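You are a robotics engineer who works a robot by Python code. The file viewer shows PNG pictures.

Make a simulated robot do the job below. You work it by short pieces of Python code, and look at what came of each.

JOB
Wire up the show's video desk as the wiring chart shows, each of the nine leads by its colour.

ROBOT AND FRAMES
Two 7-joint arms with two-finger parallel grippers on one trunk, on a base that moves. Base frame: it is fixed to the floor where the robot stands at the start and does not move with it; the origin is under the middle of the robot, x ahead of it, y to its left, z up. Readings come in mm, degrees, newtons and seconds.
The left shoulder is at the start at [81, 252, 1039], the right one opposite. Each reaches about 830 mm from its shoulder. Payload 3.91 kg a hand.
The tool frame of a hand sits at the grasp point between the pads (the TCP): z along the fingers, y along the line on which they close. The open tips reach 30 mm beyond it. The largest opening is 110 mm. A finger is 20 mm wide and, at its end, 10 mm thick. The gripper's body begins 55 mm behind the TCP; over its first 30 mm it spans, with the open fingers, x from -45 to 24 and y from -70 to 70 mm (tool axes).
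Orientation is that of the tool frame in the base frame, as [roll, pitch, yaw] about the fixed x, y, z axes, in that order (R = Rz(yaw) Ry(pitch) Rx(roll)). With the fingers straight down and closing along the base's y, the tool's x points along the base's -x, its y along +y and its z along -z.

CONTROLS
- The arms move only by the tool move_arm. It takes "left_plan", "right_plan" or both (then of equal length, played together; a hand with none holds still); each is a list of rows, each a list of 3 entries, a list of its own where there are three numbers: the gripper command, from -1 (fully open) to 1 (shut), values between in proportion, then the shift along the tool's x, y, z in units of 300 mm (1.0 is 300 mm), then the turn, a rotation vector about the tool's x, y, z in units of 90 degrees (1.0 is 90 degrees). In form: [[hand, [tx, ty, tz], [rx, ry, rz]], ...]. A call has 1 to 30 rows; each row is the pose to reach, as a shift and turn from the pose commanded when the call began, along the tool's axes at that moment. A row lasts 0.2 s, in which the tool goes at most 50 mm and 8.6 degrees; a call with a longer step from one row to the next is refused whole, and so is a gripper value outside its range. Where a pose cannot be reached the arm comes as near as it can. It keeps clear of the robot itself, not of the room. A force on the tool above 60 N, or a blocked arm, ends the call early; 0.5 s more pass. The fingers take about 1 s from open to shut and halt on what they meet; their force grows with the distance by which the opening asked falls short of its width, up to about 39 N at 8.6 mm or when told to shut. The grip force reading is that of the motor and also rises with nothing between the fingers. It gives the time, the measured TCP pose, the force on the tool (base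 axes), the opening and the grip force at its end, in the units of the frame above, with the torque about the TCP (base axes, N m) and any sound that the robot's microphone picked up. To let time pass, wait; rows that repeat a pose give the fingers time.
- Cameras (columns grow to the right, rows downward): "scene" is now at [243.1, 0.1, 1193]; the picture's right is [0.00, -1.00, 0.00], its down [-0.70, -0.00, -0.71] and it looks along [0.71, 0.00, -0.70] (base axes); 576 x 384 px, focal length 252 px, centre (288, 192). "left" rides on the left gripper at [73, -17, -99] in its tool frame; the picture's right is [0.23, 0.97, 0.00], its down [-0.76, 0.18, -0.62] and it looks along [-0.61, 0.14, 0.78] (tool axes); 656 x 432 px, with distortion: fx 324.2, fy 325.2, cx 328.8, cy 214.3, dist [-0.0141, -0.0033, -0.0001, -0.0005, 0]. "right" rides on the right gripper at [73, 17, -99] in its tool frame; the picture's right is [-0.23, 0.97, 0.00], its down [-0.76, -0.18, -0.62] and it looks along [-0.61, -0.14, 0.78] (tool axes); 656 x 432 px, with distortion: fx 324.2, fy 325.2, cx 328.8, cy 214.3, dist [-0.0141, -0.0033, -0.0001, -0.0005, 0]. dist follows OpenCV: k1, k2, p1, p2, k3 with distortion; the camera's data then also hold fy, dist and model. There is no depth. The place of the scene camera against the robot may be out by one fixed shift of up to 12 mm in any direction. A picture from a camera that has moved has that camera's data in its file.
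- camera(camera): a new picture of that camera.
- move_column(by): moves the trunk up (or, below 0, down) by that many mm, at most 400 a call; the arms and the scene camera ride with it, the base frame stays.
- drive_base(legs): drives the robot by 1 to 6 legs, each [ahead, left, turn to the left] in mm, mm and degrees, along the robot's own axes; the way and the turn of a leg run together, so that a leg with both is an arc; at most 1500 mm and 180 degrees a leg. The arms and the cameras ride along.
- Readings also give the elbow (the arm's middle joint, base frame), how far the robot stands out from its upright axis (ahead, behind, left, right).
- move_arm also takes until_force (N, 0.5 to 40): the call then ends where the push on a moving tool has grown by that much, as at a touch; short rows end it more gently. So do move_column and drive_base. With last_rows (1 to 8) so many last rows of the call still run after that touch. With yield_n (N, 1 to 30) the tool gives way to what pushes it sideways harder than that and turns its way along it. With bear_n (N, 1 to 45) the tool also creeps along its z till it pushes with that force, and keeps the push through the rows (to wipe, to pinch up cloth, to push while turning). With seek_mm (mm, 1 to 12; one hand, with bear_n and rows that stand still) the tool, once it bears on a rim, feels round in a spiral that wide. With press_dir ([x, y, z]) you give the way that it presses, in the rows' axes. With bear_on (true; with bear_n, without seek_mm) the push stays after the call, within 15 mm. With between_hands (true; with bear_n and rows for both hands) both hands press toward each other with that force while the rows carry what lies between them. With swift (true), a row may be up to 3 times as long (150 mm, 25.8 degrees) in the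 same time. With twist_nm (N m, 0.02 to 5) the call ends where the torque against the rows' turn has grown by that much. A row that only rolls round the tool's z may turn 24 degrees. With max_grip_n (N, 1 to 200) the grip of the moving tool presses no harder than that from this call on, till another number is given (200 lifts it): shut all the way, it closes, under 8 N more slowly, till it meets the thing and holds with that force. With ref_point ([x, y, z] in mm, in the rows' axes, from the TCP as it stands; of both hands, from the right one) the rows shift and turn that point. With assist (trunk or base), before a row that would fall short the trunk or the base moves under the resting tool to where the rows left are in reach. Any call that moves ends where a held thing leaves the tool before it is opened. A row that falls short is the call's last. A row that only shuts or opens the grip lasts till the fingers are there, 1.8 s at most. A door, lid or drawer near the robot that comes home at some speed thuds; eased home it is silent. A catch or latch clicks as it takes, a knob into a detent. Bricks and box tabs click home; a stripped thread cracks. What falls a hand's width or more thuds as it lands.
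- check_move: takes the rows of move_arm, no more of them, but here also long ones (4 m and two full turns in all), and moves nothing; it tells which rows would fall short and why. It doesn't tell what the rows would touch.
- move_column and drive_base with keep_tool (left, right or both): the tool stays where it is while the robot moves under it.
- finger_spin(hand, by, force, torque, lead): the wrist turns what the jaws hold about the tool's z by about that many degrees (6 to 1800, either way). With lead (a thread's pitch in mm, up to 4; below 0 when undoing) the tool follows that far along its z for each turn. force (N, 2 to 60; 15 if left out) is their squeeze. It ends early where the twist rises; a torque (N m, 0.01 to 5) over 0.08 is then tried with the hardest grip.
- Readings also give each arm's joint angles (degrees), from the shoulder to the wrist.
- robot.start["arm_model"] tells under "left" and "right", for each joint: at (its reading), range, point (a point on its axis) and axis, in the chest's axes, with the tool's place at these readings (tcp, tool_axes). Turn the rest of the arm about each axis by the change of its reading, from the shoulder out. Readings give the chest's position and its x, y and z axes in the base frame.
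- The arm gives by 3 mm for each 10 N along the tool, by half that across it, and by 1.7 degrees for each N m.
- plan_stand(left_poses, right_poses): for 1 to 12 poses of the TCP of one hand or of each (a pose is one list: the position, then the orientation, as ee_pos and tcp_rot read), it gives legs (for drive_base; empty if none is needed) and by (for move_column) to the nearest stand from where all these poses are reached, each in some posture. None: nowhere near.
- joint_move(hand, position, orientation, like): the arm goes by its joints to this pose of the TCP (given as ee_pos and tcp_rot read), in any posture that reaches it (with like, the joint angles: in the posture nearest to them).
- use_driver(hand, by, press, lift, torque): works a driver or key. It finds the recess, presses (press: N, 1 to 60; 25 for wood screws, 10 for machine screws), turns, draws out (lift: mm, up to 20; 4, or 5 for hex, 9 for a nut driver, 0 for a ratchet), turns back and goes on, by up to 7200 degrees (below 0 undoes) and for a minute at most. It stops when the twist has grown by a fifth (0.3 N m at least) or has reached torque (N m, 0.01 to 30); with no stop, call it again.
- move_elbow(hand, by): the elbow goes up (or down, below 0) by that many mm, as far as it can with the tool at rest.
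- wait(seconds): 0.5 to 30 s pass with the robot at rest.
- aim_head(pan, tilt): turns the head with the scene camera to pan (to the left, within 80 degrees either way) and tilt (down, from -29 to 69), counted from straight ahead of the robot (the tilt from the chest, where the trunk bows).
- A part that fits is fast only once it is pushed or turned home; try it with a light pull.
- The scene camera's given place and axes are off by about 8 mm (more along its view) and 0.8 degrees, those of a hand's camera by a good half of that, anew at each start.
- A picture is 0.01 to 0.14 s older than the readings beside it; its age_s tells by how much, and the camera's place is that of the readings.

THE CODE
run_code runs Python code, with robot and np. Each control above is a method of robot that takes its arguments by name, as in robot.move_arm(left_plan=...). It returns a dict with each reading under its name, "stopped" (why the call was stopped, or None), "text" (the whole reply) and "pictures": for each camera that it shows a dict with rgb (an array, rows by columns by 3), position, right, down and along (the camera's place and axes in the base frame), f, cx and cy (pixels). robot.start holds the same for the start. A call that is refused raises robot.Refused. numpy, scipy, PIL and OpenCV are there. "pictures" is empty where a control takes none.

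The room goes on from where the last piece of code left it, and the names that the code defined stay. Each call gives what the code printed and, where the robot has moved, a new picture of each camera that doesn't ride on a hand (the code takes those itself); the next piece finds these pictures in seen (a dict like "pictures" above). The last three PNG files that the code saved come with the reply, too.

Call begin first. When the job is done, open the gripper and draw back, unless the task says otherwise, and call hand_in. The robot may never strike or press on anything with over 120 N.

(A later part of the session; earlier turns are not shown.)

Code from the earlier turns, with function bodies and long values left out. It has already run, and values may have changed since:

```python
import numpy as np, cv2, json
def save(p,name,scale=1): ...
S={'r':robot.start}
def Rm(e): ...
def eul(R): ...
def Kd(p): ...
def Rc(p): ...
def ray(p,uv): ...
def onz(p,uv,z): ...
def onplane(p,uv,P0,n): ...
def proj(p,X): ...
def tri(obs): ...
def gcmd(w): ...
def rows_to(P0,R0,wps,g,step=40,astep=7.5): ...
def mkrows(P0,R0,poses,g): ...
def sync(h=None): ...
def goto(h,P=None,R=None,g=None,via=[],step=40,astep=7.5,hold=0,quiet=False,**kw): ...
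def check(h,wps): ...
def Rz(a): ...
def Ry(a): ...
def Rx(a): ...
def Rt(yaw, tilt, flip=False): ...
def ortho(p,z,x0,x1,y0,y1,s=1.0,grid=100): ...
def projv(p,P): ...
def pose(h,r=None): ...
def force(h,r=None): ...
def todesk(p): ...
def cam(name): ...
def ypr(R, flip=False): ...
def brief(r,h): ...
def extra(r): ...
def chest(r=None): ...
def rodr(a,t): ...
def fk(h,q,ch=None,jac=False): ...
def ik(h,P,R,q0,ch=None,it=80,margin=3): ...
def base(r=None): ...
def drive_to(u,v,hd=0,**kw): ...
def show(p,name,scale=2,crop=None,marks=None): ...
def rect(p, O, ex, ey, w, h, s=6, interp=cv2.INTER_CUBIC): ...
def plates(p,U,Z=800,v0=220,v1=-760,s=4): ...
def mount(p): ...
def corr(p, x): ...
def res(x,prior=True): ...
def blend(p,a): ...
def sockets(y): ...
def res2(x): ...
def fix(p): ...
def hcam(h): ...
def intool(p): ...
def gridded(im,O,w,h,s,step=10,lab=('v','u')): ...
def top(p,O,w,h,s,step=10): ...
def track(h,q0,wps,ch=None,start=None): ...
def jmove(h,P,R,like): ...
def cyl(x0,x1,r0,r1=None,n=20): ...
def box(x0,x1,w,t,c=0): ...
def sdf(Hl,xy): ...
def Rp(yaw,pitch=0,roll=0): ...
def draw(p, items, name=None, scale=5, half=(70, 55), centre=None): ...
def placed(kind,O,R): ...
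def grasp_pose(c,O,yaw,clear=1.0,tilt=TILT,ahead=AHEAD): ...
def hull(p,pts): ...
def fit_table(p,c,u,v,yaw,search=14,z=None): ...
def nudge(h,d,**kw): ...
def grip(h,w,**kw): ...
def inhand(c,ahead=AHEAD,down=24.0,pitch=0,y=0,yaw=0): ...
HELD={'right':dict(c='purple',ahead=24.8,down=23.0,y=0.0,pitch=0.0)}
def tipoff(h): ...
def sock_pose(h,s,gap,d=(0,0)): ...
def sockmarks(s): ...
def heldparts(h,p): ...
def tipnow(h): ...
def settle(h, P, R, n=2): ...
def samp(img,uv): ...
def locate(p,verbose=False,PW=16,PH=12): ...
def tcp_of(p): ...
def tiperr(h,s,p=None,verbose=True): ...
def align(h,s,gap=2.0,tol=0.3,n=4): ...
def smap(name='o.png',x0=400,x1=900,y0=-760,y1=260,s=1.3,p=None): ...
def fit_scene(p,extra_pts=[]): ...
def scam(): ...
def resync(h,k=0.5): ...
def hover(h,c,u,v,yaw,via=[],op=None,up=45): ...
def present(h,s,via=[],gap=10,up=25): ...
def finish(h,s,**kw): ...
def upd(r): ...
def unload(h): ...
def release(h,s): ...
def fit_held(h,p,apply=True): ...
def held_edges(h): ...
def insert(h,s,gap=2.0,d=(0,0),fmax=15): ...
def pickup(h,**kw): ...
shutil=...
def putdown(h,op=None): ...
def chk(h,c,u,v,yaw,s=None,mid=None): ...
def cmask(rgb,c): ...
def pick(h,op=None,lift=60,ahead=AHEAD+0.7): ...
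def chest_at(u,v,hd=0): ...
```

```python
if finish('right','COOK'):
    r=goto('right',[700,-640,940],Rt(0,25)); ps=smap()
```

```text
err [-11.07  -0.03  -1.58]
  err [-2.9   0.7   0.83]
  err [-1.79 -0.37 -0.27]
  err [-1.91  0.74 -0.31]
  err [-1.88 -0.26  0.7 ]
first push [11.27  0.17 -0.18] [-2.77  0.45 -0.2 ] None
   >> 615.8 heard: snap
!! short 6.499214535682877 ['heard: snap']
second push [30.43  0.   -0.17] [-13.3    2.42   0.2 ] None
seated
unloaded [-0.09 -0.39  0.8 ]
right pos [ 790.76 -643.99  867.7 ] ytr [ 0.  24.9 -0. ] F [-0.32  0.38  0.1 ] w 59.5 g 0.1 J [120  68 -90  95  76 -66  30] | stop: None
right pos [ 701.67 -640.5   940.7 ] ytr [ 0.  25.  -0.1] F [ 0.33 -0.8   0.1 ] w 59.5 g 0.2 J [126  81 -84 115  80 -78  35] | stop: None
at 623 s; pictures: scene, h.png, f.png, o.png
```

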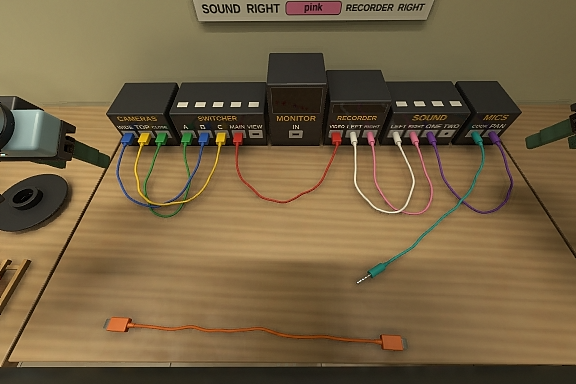

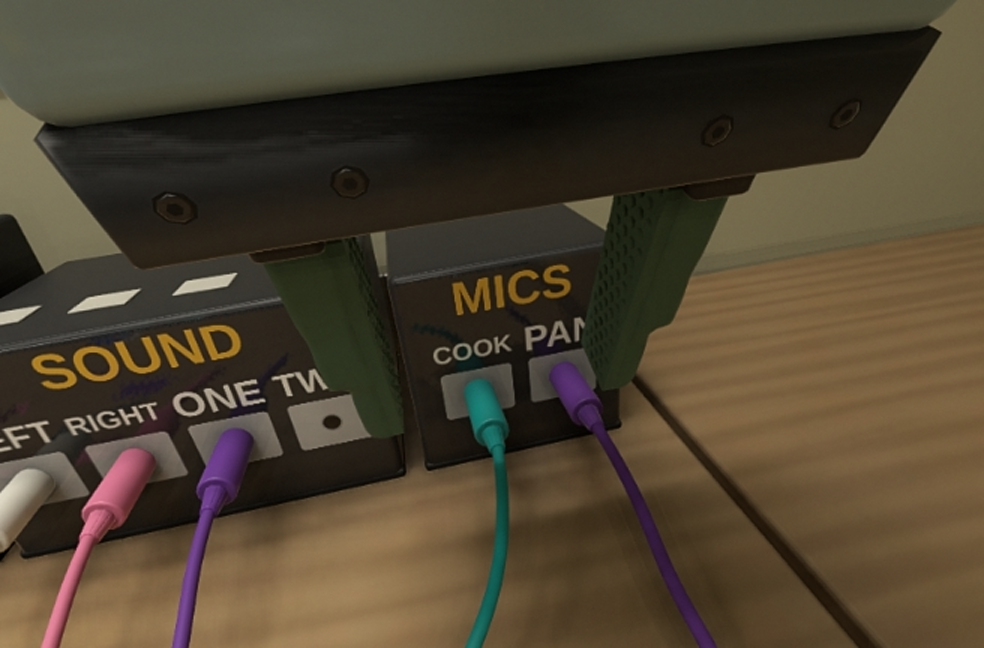

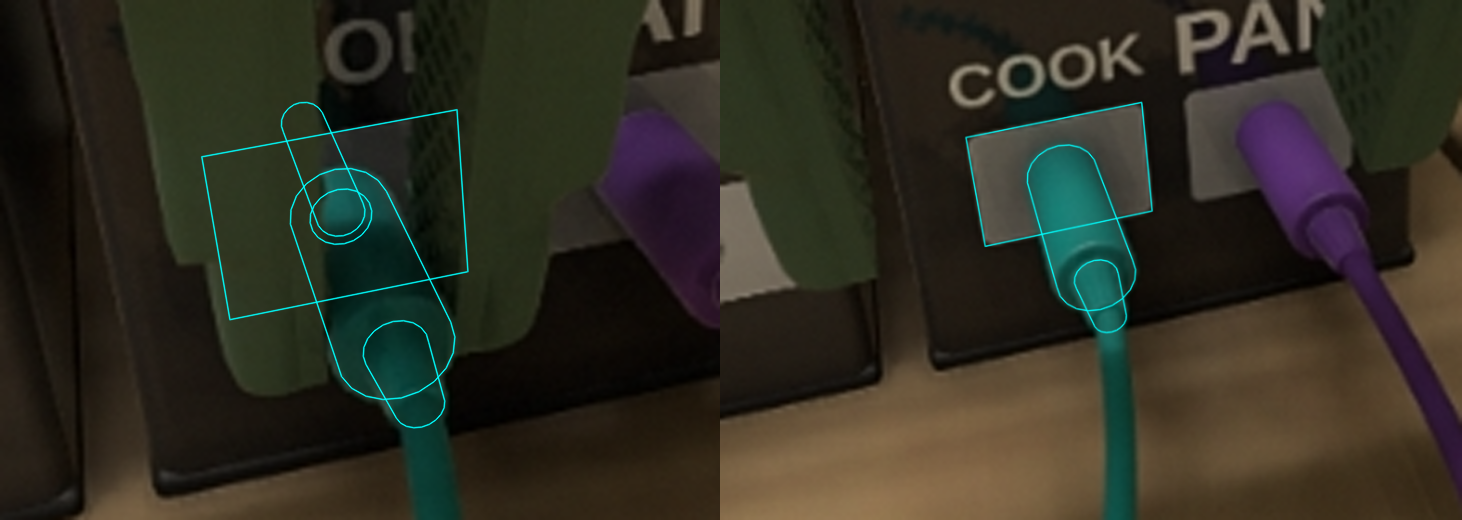

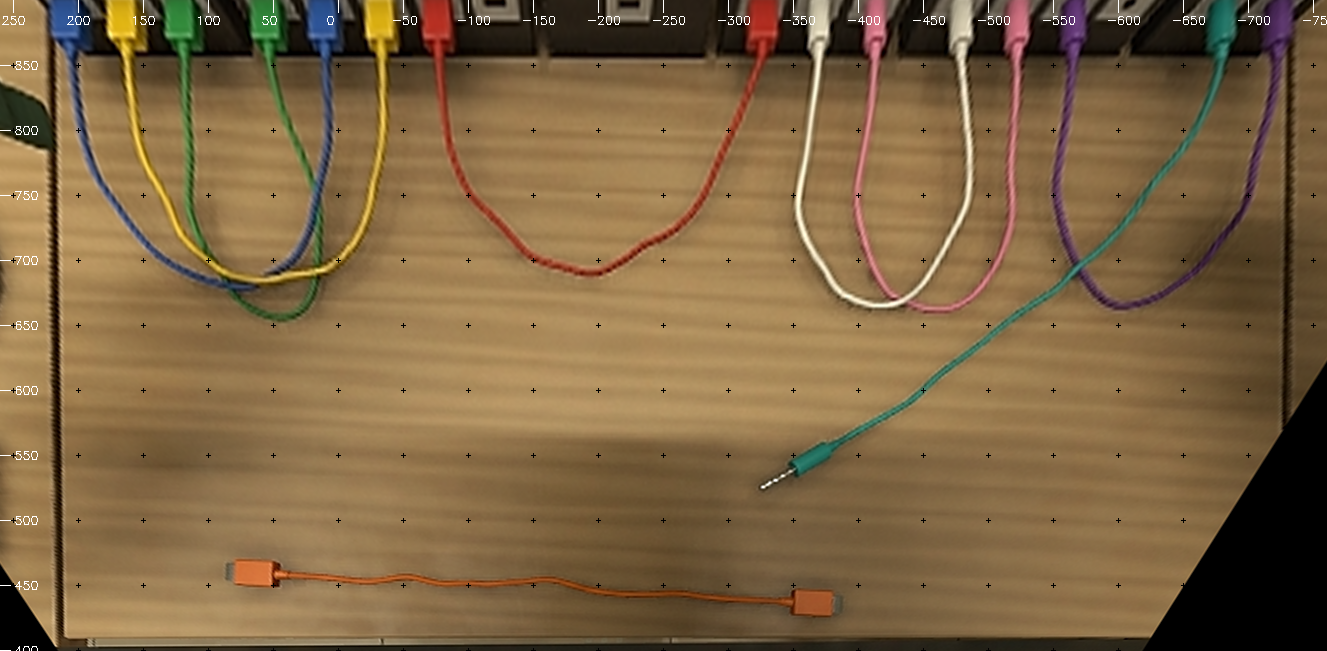

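```python
_cm2=cmask
def cmask(rgb,c):
    if c not in('teal','orange'): return _cm2(rgb,c)
    hsv=cv2.cvtColor(cv2.GaussianBlur(rgb,(0,0),0.6).astype(np.float32)/255,cv2.COLOR_RGB2HSV); H,Sa,V=hsv[...,0],hsv[...,1],hsv[...,2]
    if c=='teal': return (H>130)&(H<200)&(Sa>0.45)&(V>0.09)
    return (H>6)&(H<29)&(Sa>0.72)&(V>0.18)
chk('right','teal',547,-364,122,'TWO',mid=np.array([620,-500,900.]))
im=hover('right','teal',547,-364,122,via=[((620,-500,900),Rt(61,25))])
if not S['r']['stopped'] and pickup('right',lift=25):
    shutil.copy('f.png','g.png'); fit_held('right',S['held_pic'])
    present('right','TWO',via=[((595,-425,850),Rt(105,25)),((670,-500,862),Rt(55,25)),((750,-560,862),Rt(12,25))])
```

```text
right teal -364 TWO every row is in reach
right pos [ 552.49 -373.52  835.7 ] ytr [122.3  24.9  -0.3] F [ 0.99  0.28 -0.6 ] w 32.5 g 0.0 J [113  57 -91 129 101 -71 -54] | stop: None
teal body [ 547.31 -361.82  120.39] cover 0.95
teal body [ 547.37 -362.01  120.46] cover 0.92
!! short 3.610433505476235 ["stopped in row 9 (right hand): the force on the tool changed by as much as was asked; the commanded pose now lies on the row's line, as far along as the tool got"]
touch z 790.2999999999998 stopped
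teal body [ 548.06 -363.05  120.44] cover 0.87
plug from TCP (ahead,left,up) [ 27.89   0.78 -23.97] yaw off 0.06454054707819523
right pos [ 553.17 -373.27  791.  ] ytr [120.4  24.9  -0.1] F [ 1.07 -0.25  0.4 ] w 12.3 g 39.0 J [110  56 -95 127  95 -66 -54] | stop: None
right pos [ 555.37 -373.07  816.5 ] ytr [120.2  25.3   0.3] F [ 0.22  0.05 -0.8 ] w 12.3 g 38.6 J [112  57 -93 128  99 -69 -53] | stop: None
held fit: ahead 27.89 (+0.0) y -0.6 score 15.1
held fit: ahead 27.89 (+0.0) y -0.6 score 15.1
right pos [ 789.57 -577.74  824.6 ] ytr [ 0.2 25.2  0.1] F [-0.16 -0.68  0.7 ] w 12.3 g 39.3 J [115  62 -92 100  68 -63  43] | stop: None
locate 219 [ 0.09  0.07 -0.37  0.08] 0.07865950124267782
tip by picture [-11.38   0.59   0.13] plug yaw,pitch down,roll [ 0.21 -0.17  0.09]
at 642 s; pictures: scene, g.png, h.png, f.png
```

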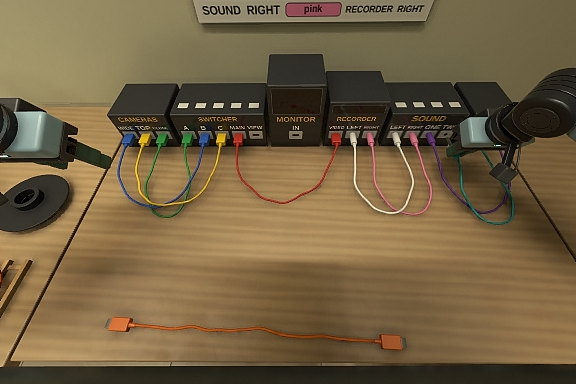

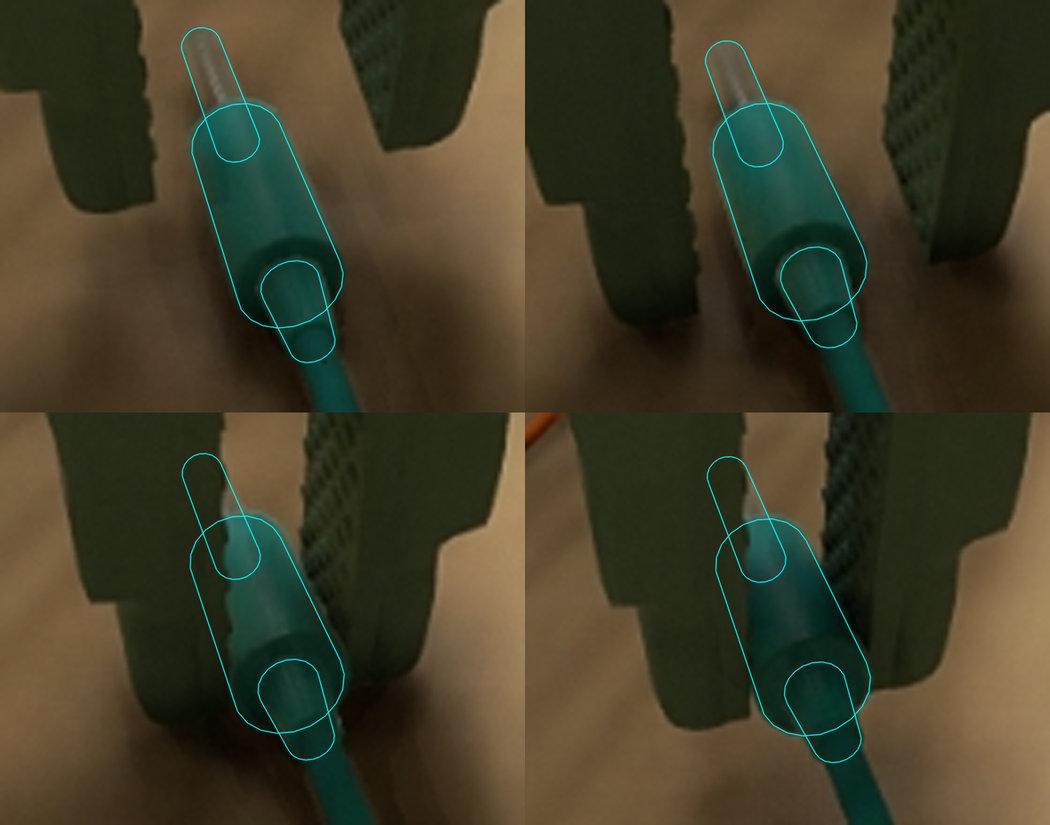

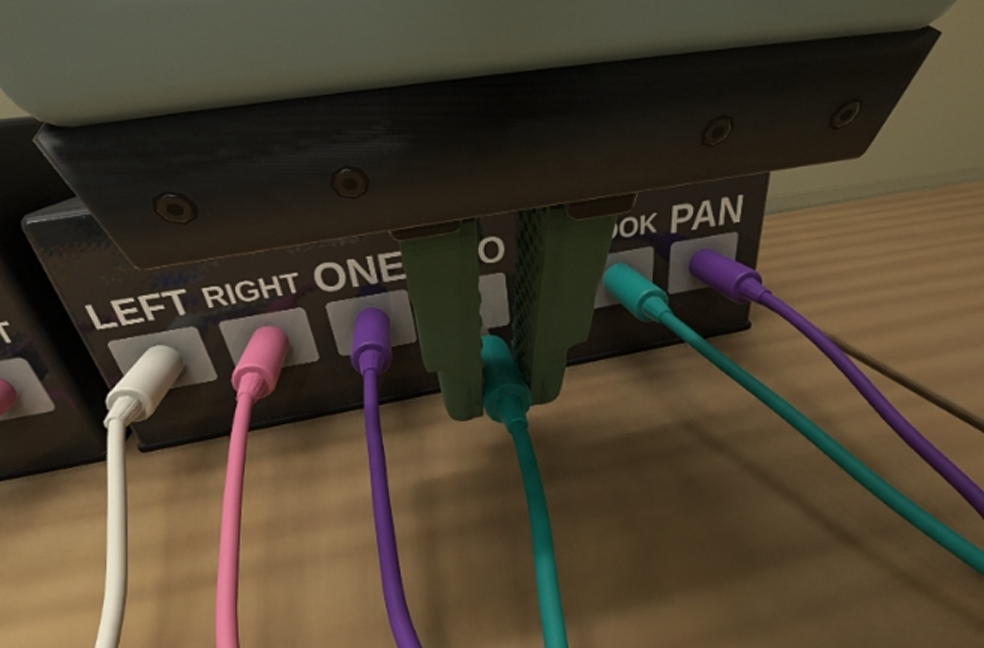

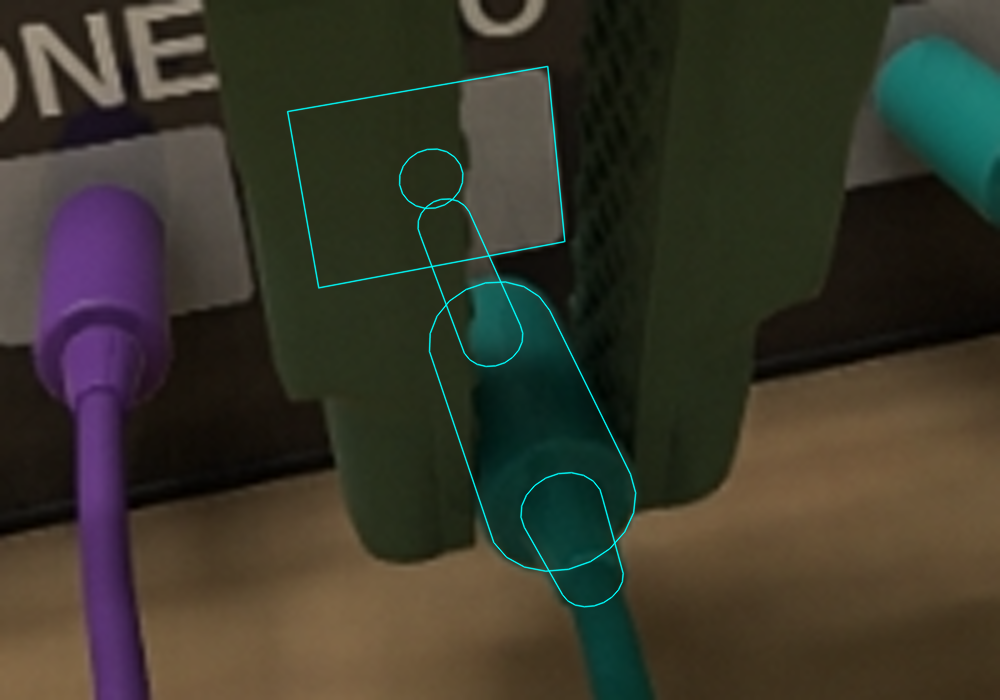

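```python
HELD['right']['y']=-0.45
if finish('right','TWO'):
    r=goto('right',[670,-640,960],Rt(0,25))
    r=drive_to(50,-230)
    chk('left','orange',459,63,88,mid=np.array([510,100,900.])); chk('left','orange',437,-364,-92,mid=np.array([500,-100,900.]))
    ps=smap()
```

```text
err [-11.38   0.74   0.14]
  err [-1.5  -0.5  -0.11]
  err [-1.56 -0.5  -0.12]
  err [-2.54  0.41  0.89]
  err [-2.53  0.28 -0.17]
first push [11.25  0.18 -0.44] [-2.29 -1.41  0.3 ] None
   >> 654.0 heard: snap
second push [30.48  0.19 -0.58] [-15.39  -0.78   1.9 ] None
seated
unloaded [-0.13 -1.    0.1 ]
right pos [ 791.14 -577.59  868.3 ] ytr [ 0.  25.1  0. ] F [ 0.07 -0.12 -0.3 ] w 60.1 g 0.0 J [119  63 -89 101  72 -69  41] | stop: None
right pos [ 669.17 -638.88  959.8 ] ytr [ 0.1 25.1  0. ] F [0.75 0.13 0.4 ] w 60.1 g 0.1 J [125  85 -80 120  82 -80  36] | stop: None
base [  48.01 -225.49    0.5 ] dt 1.7 None []
left orange 63 None every row is in reach
left orange -364 None every row is in reach
at 664 s; pictures: scene, h.png, f.png, o.png
```

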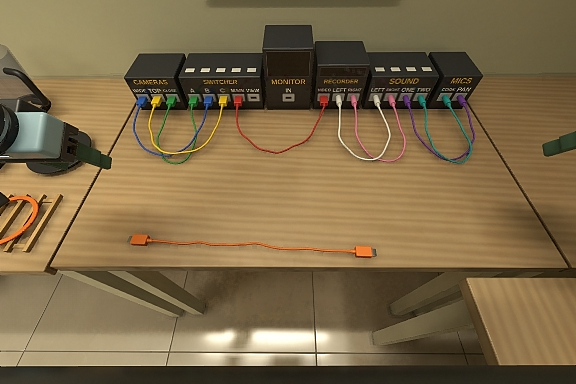

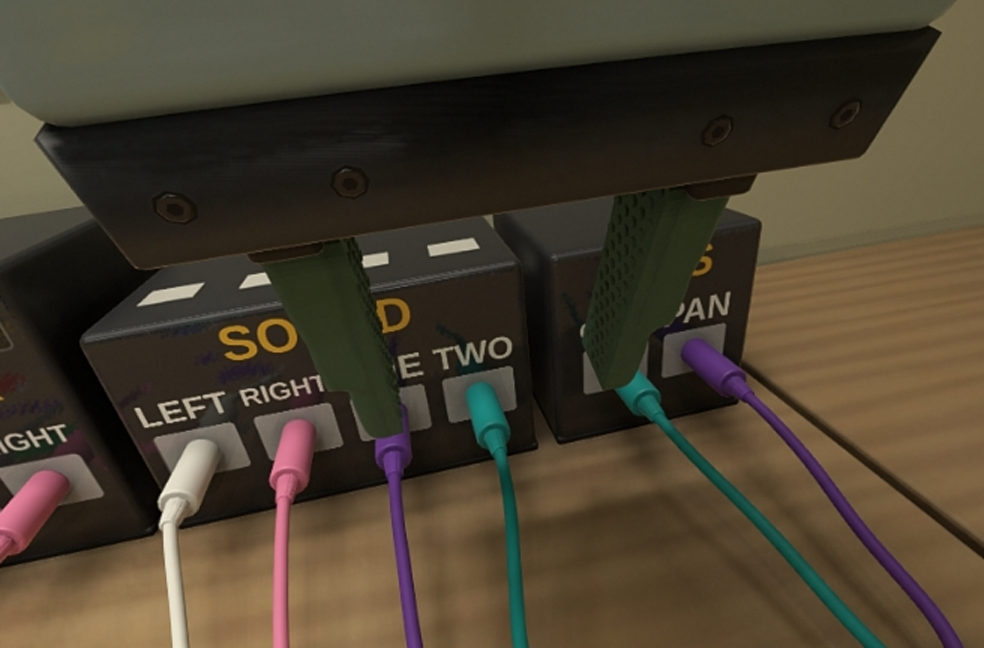

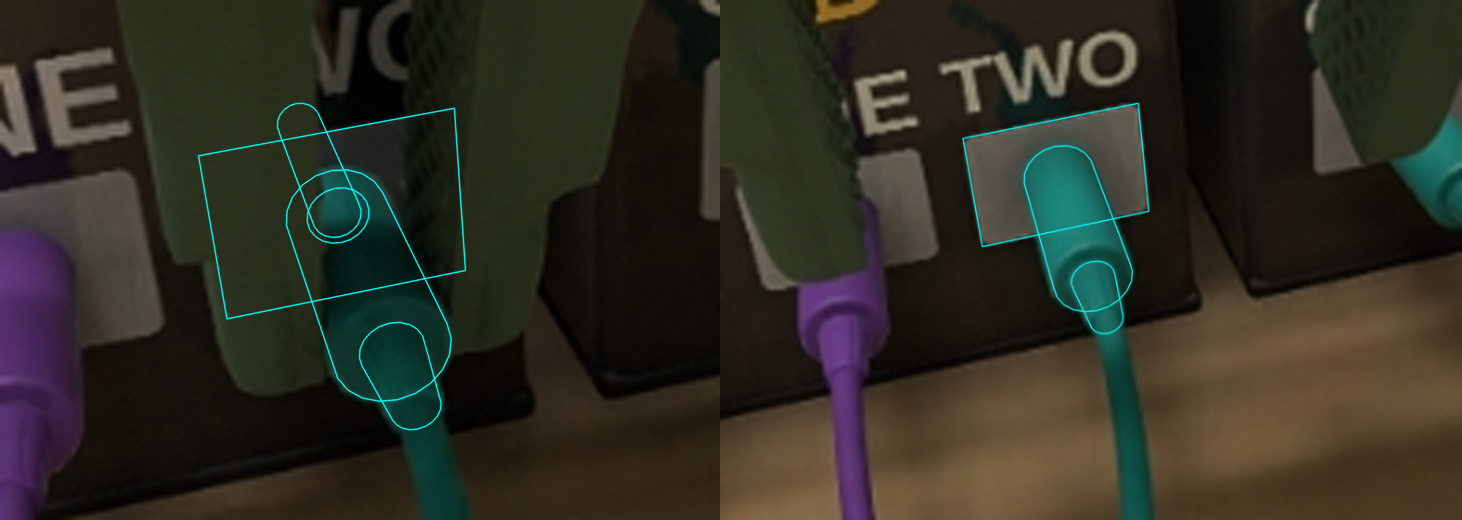

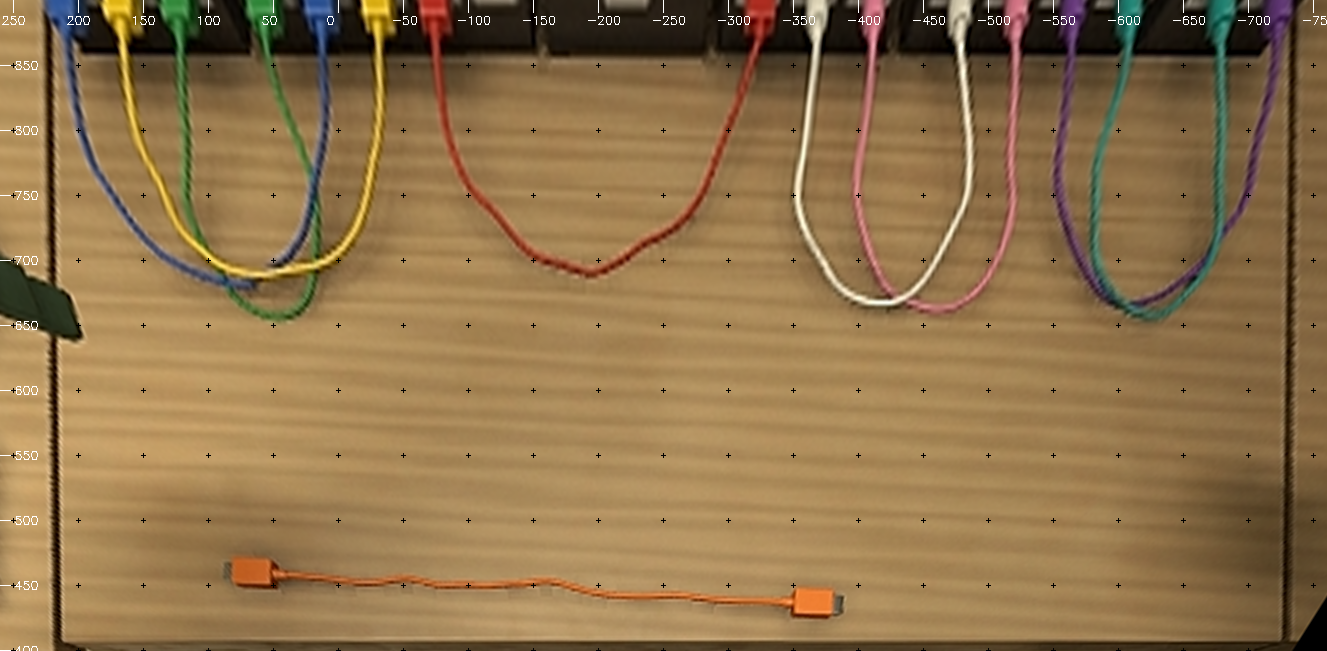

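```python
im=hover('left','orange',459,64,87,via=[((510,100,900),Rt(44,25))])
if not S['r']['stopped'] and pickup('left',lift=40):
    shutil.copy('f.png','g.png'); fit_held('left',S['held_pic'])
    r=goto('left',[540,50,850],Rt(65,25),step=12,astep=5)
    r=drive_to(190,-225)
    present('left','VIEW',via=[((740,-20,875),Rt(35,25)),((775,-105,870),Rt(10,25))])
```

```text
left pos [457.39  52.28 836.2 ] ytr [86.9 25.  -0.2] F [ 0.9  -0.52  0.  ] w 38.8 g 0.2 J [ 118   50  -96  127   75 -108  163] | stop: None
orange body [460.04  64.62  87.  ] cover 1.0
orange body [460.69  64.39  86.72] cover 0.99
!! short 4.622065461824007 ["stopped in row 9 (left hand): the force on the tool changed by as much as was asked; the commanded pose now lies on the row's line, as far along as the tool got"]
touch z 791.6999999999999 stopped
orange body [460.98  64.02  86.49] cover 0.97
plug from TCP (ahead,left,up) [ 25.85  -0.62 -25.01] yaw off -0.07139913503371531
left pos [459.97  52.29 791.6 ] ytr [86.5 25.  -0.1] F [0.14 0.58 0.5 ] w 18.8 g 39.7 J [ 114   50  -99  125   69 -104  163] | stop: None
left pos [459.68  51.94 830.8 ] ytr [86.5 25.  -0.1] F [ 0.17 -0.14 -1.6 ] w 18.8 g 38.7 J [ 117   50  -96  126   74 -108  162] | stop: None
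held fit: ahead 26.65 (+0.8) y -0.6 score 17.8
held fit: ahead 26.65 (+0.0) y -0.6 score 17.8
left pos [538.4   52.86 848.9 ] ytr [65.1 25.1  0.2] F [ 0.44  0.1  -0.7 ] w 18.8 g 38.6 J [ 122   48  -96  117   69 -102  133] | stop: None
base [ 189.99 -229.98   -0.5 ] dt 1.7 None []
left pos [ 814.21 -126.61  825.3 ] ytr [ 0.2 24.9 -0. ] F [ 0.85  0.11 -0.7 ] w 18.8 g 39.1 J [119  26 -96  91  63 -74  71] | stop: None
locate 153 [-0.01  0.22  0.02  0.23] 0.05928412672268785
tip by picture [-8.98  1.15  0.  ] plug yaw,pitch down,roll [ 0.22  0.12 -0.04]
at 684 s; pictures: scene, g.png, h.png, f.png
```

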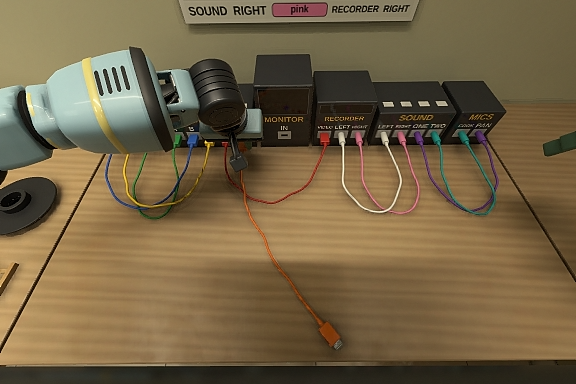

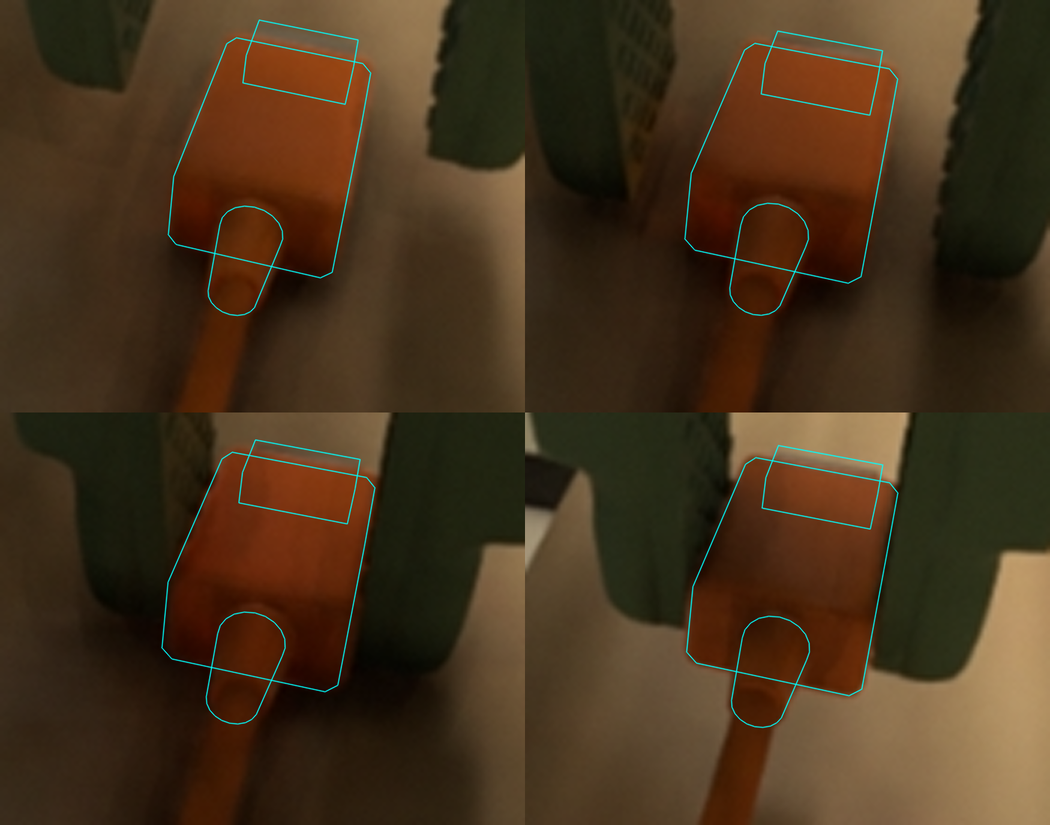

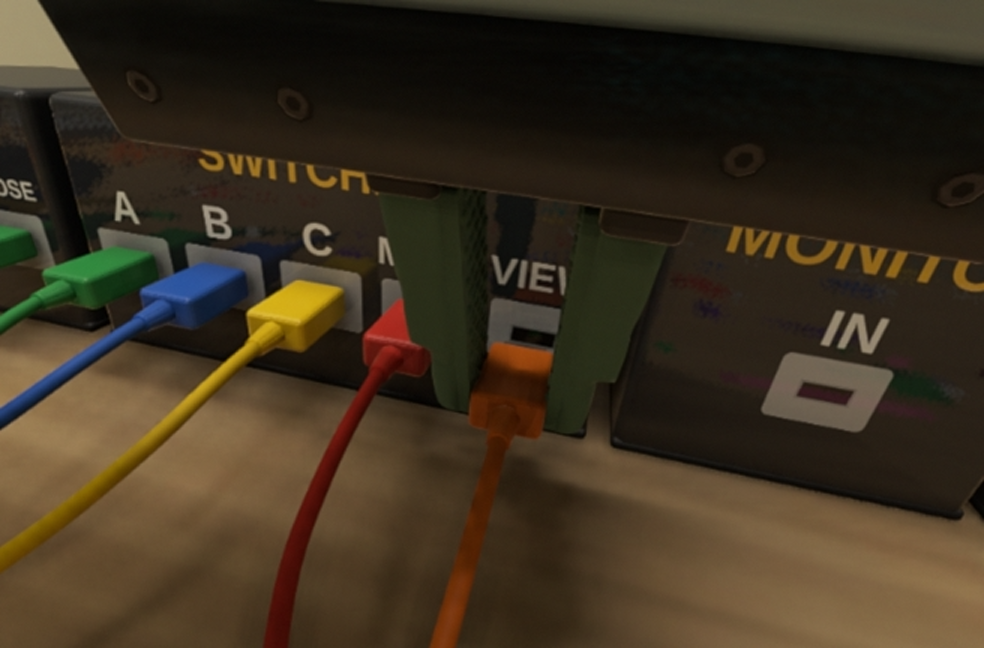

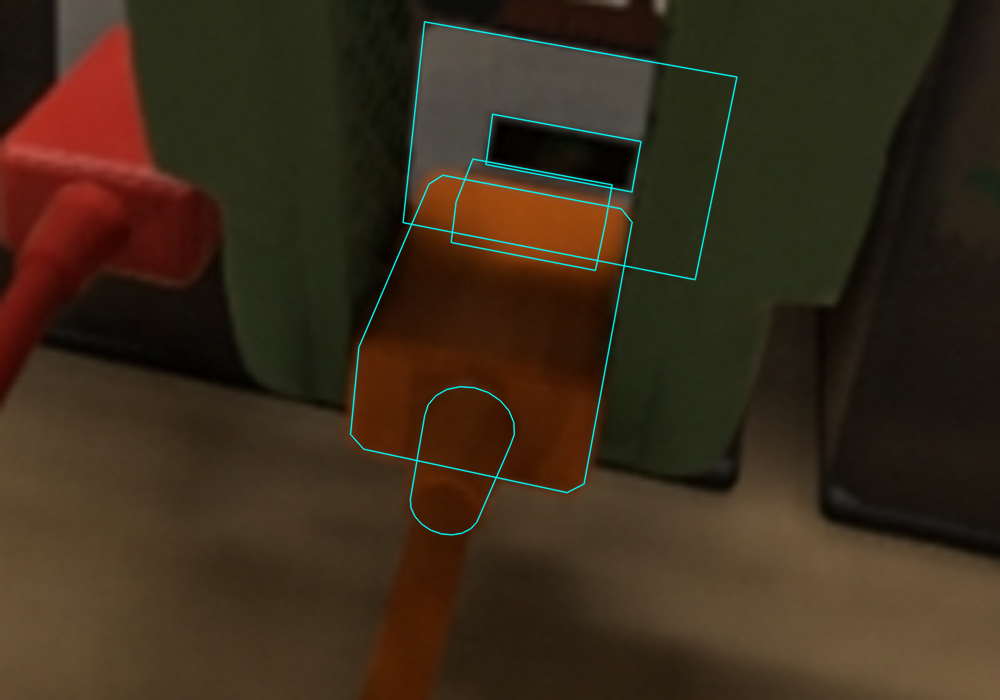

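```python
if finish('left','VIEW'):
    r=goto('left',[660,120,940],Rt(0,25),via=[((750,-90,910),Rt(0,25))]); ps=smap()
```

```text
err [-8.98  1.15 -0.01]
  err [-3.53  0.31 -0.15]
  err [-1.89 -0.56 -0.2 ]
  err [-2.03 -0.54 -0.24]
  err [-2.   -0.47  0.77]
first push [ 3.82 -0.01 -0.17] [-8.71  0.52  0.3 ] None
   >> 693.1 heard: snap
!! short 10.799855819055443 ['heard: snap', "stopped in row 14 (left hand): the force on the tool changed by as much as was asked; the commanded pose now lies on the row's line, as far along as the tool got"]
second push [ 9.13 -0.32 -0.2 ] [-7.29 -0.85  0.7 ] stopped
seated
unloaded [-3.21 -1.4  -1.5 ]
left pos [ 792.14 -126.94  870.4 ] ytr [ 0.3 24.9 -0.1] F [-0.02 -0.51 -0.4 ] w 59.7 g 0.1 J [123  28 -94  98  66 -78  74] | stop: None
left pos [658.42 120.26 938.  ] ytr [ 0.3 25.1 -0.3] F [ 0.29  0.34 -0.1 ] w 59.7 g 0.1 J [130  79 -88 130  78 -80  53] | stop: None
at 700 s; pictures: scene, h.png, f.png, o.png
```

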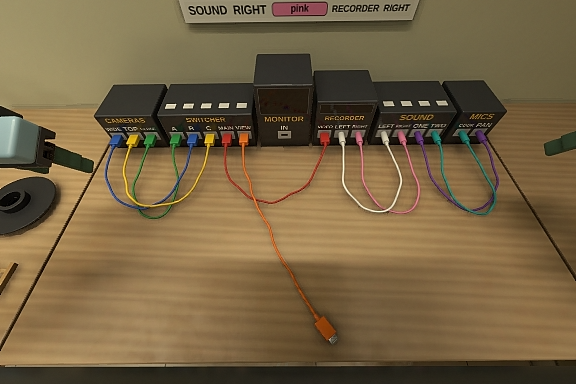

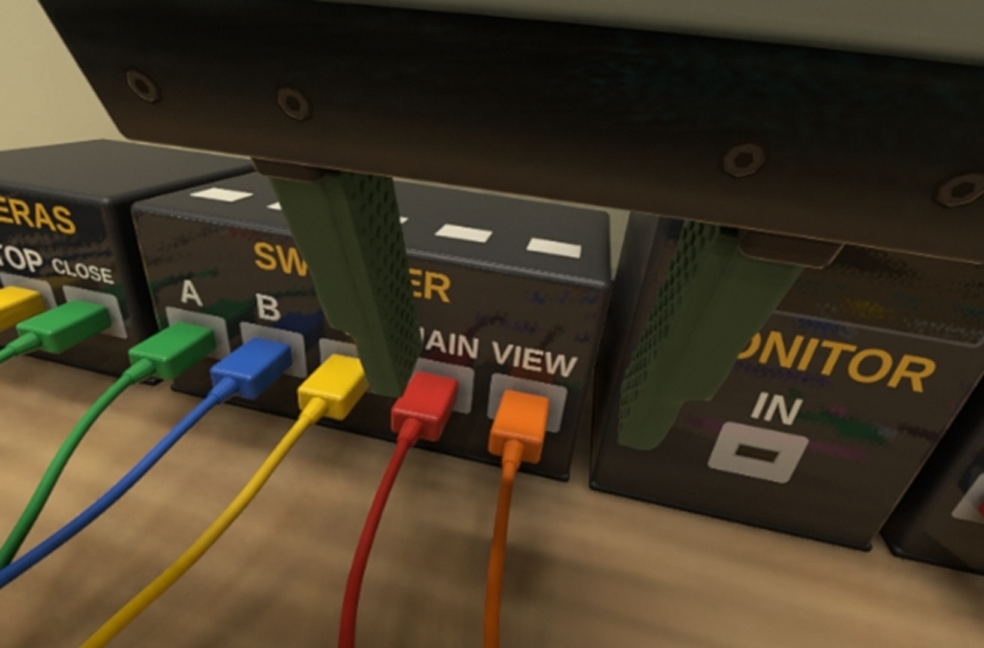

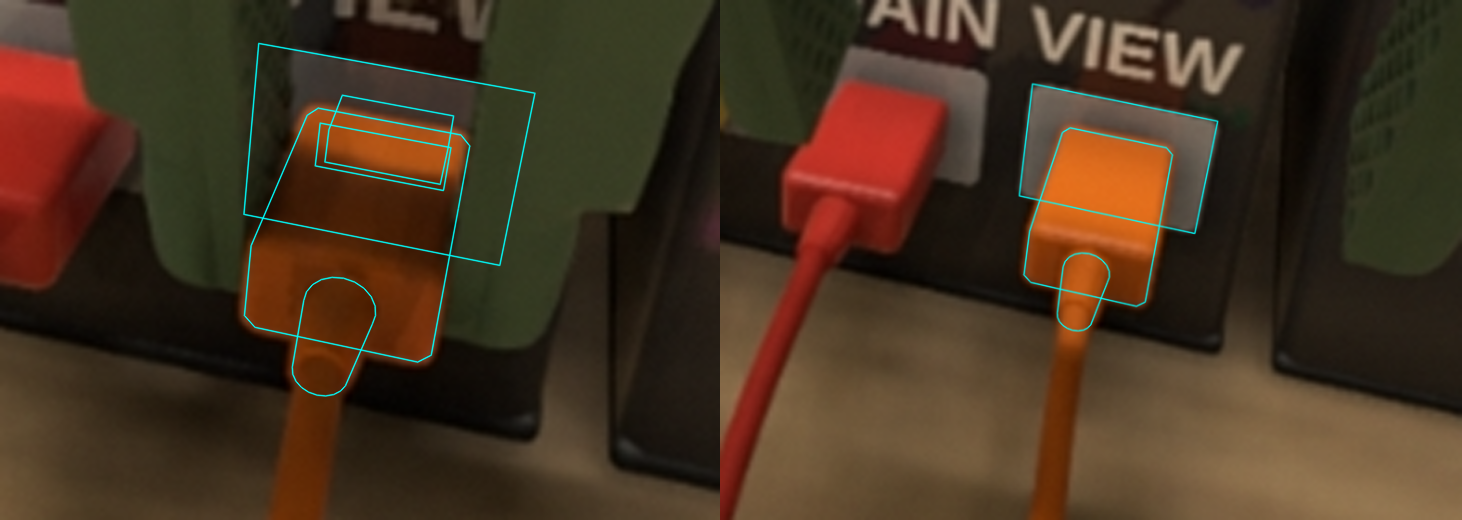

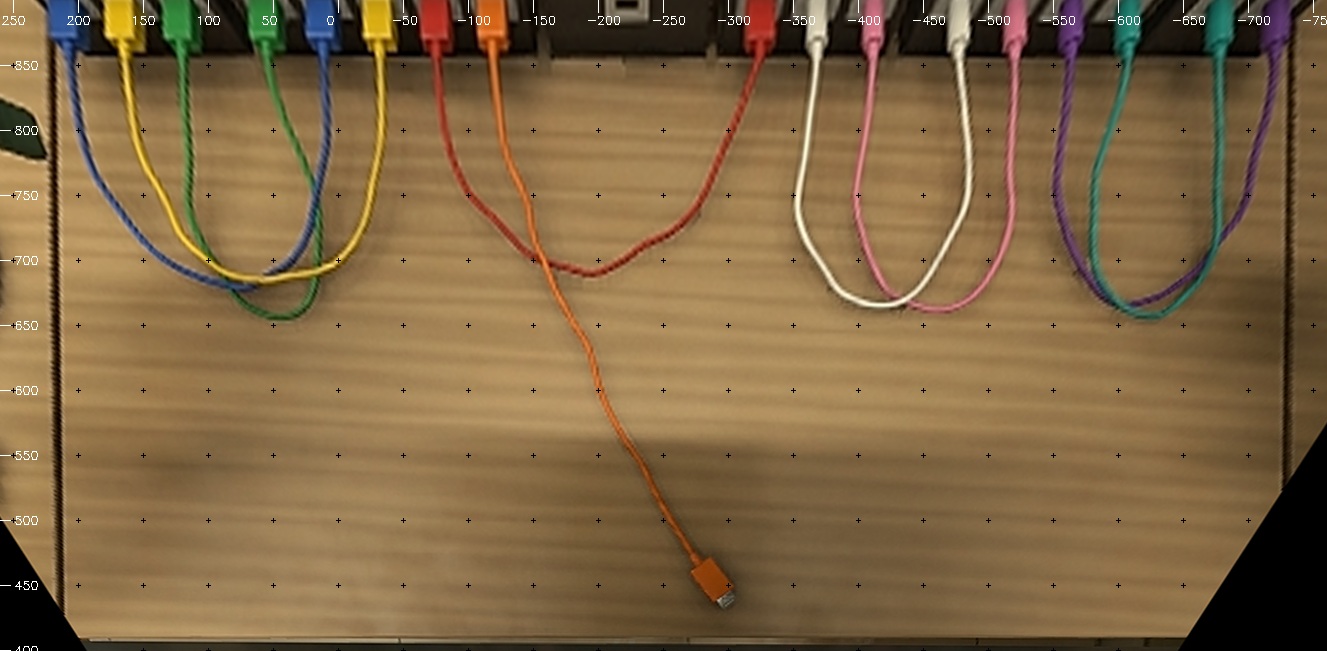

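```python
r=drive_to(110,-215)
P,R=grasp_pose('orange',np.array([454,-288,765.])+15*Rz(-148)[:,0],-148,0)
t=check('left',[(np.array([560,-80,900.]),Rt(-74,25)),(P+[0,0,45],R),(P,R),(P+[0,0,25],R),(np.array([540,-310,845.]),Rt(-110,25)),(np.array([640,-295,860.]),Rt(-55,25))]); print(t)
if t.startswith('every'):
    im=hover('left','orange',454,-288,-148,via=[((560,-80,900),Rt(-74,25))])
    if not S['r']['stopped'] and pickup('left',lift=25,ahead=28.5): fit_held('left',S['held_pic'])
```

```text
base [ 108.33 -215.91   -0.1 ] dt 1.5 None []
every row is in reach
left pos [ 462.92 -281.24  836.6 ] ytr [-147.7   25.    -0.2] F [-0.17 -0.27  0.2 ] w 38.8 g 0.0 J [115  11 -91 104 104 -76 -58] | stop: None
orange body [ 454.46 -285.83 -143.17] cover 1.0
orange body [ 454.59 -285.92 -143.98] cover 0.98
!! short 4.4847626697142715 ["stopped in row 10 (left hand): the force on the tool changed by as much as was asked; the commanded pose now lies on the row's line, as far along as the tool got"]
touch z 791.4999999999999 stopped
orange body [ 455.   -285.4  -142.97] cover 0.96
plug from TCP (ahead,left,up) [ 28.88  -0.02 -24.84] yaw off 1.1569660548581737
left pos [ 466.96 -277.16  791.5 ] ytr [-144.2   24.7    0. ] F [ 0.14  0.58 -0.2 ] w 18.5 g 38.9 J [112  12 -95 103  98 -71 -56] | stop: None
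left pos [ 466.44 -278.06  815.  ] ytr [-144.1   24.7    0. ] F [-0.02 -0.1  -1.  ] w 18.5 g 38.8 J [114  12 -93 104 100 -73 -55] | stop: None
held fit: ahead 29.28 (+0.4) y -0.4 score 15.8
held fit: ahead 29.28 (+0.0) y -0.4 score 15.8
at 714 s; pictures: scene, h.png, f.png
```

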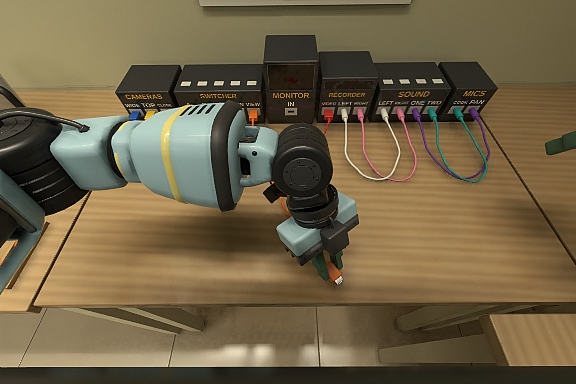

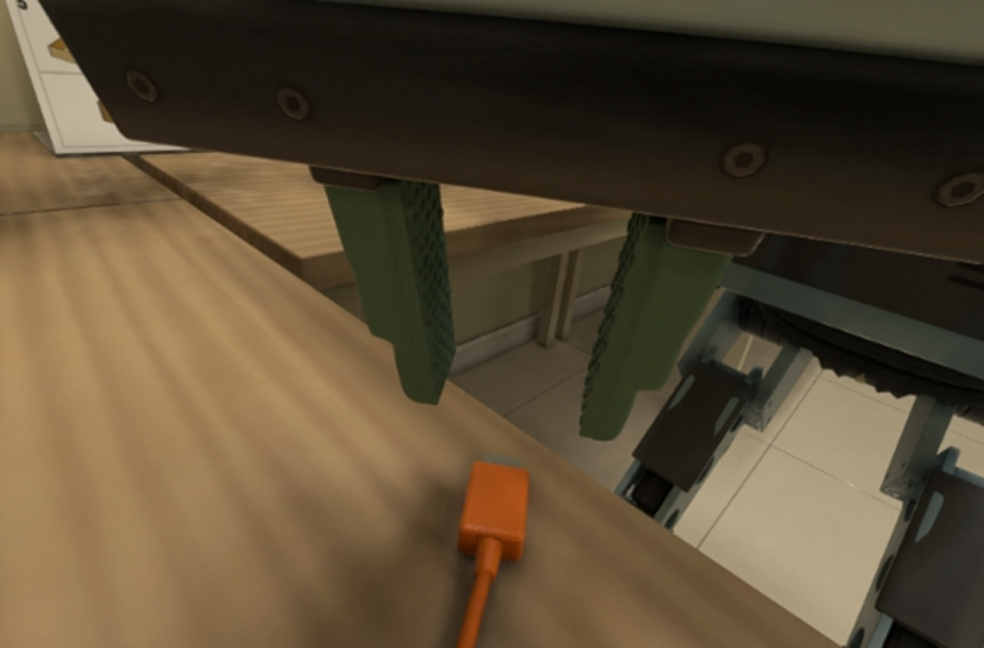

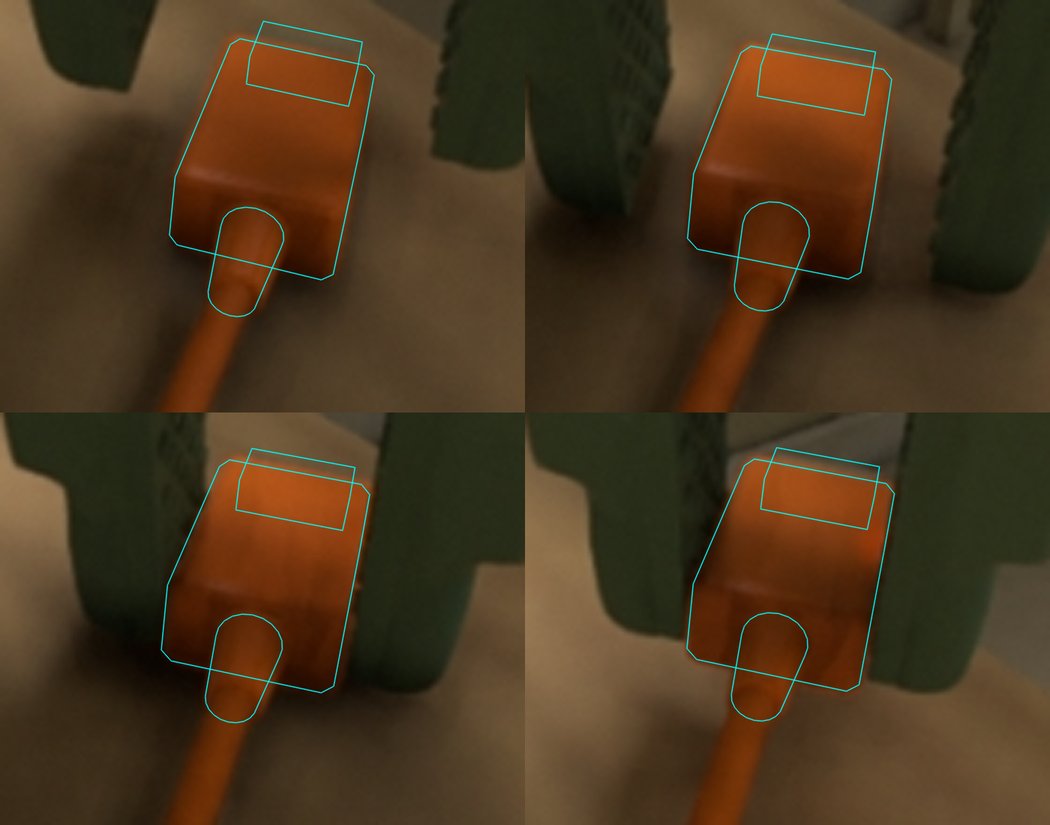

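```python
r=goto('left',[630,-310,860],Rt(-55,25),via=[((530,-315,845),Rt(-110,25))],step=12,astep=5)
r=drive_to(195,-220)
present('left','IN',via=[((765,-260,862),Rt(-15,25))])
```

```text
left pos [ 629.17 -308.21  859.9 ] ytr [-54.8  25.2  -0.2] F [-0.59  0.55 -0.1 ] w 18.5 g 39.0 J [122   9 -94  93  76 -64  32] | stop: None
base [ 194.3 -220.    -0.1] dt 1.4 None []
left pos [ 808.94 -223.7   825.6 ] ytr [-0.1 24.9 -0. ] F [-0.24 -0.56  0.2 ] w 18.5 g 39.3 J [120   9 -97  81  64 -75  76] | stop: None
locate 170 [-0.6   0.29 -0.28  0.24] 0.14753698228030135
tip by picture [-12.31  -0.61   0.  ] plug yaw,pitch down,roll [-0.09  0.08  0.02]
at 725 s; pictures: scene, h.png, f.png
```

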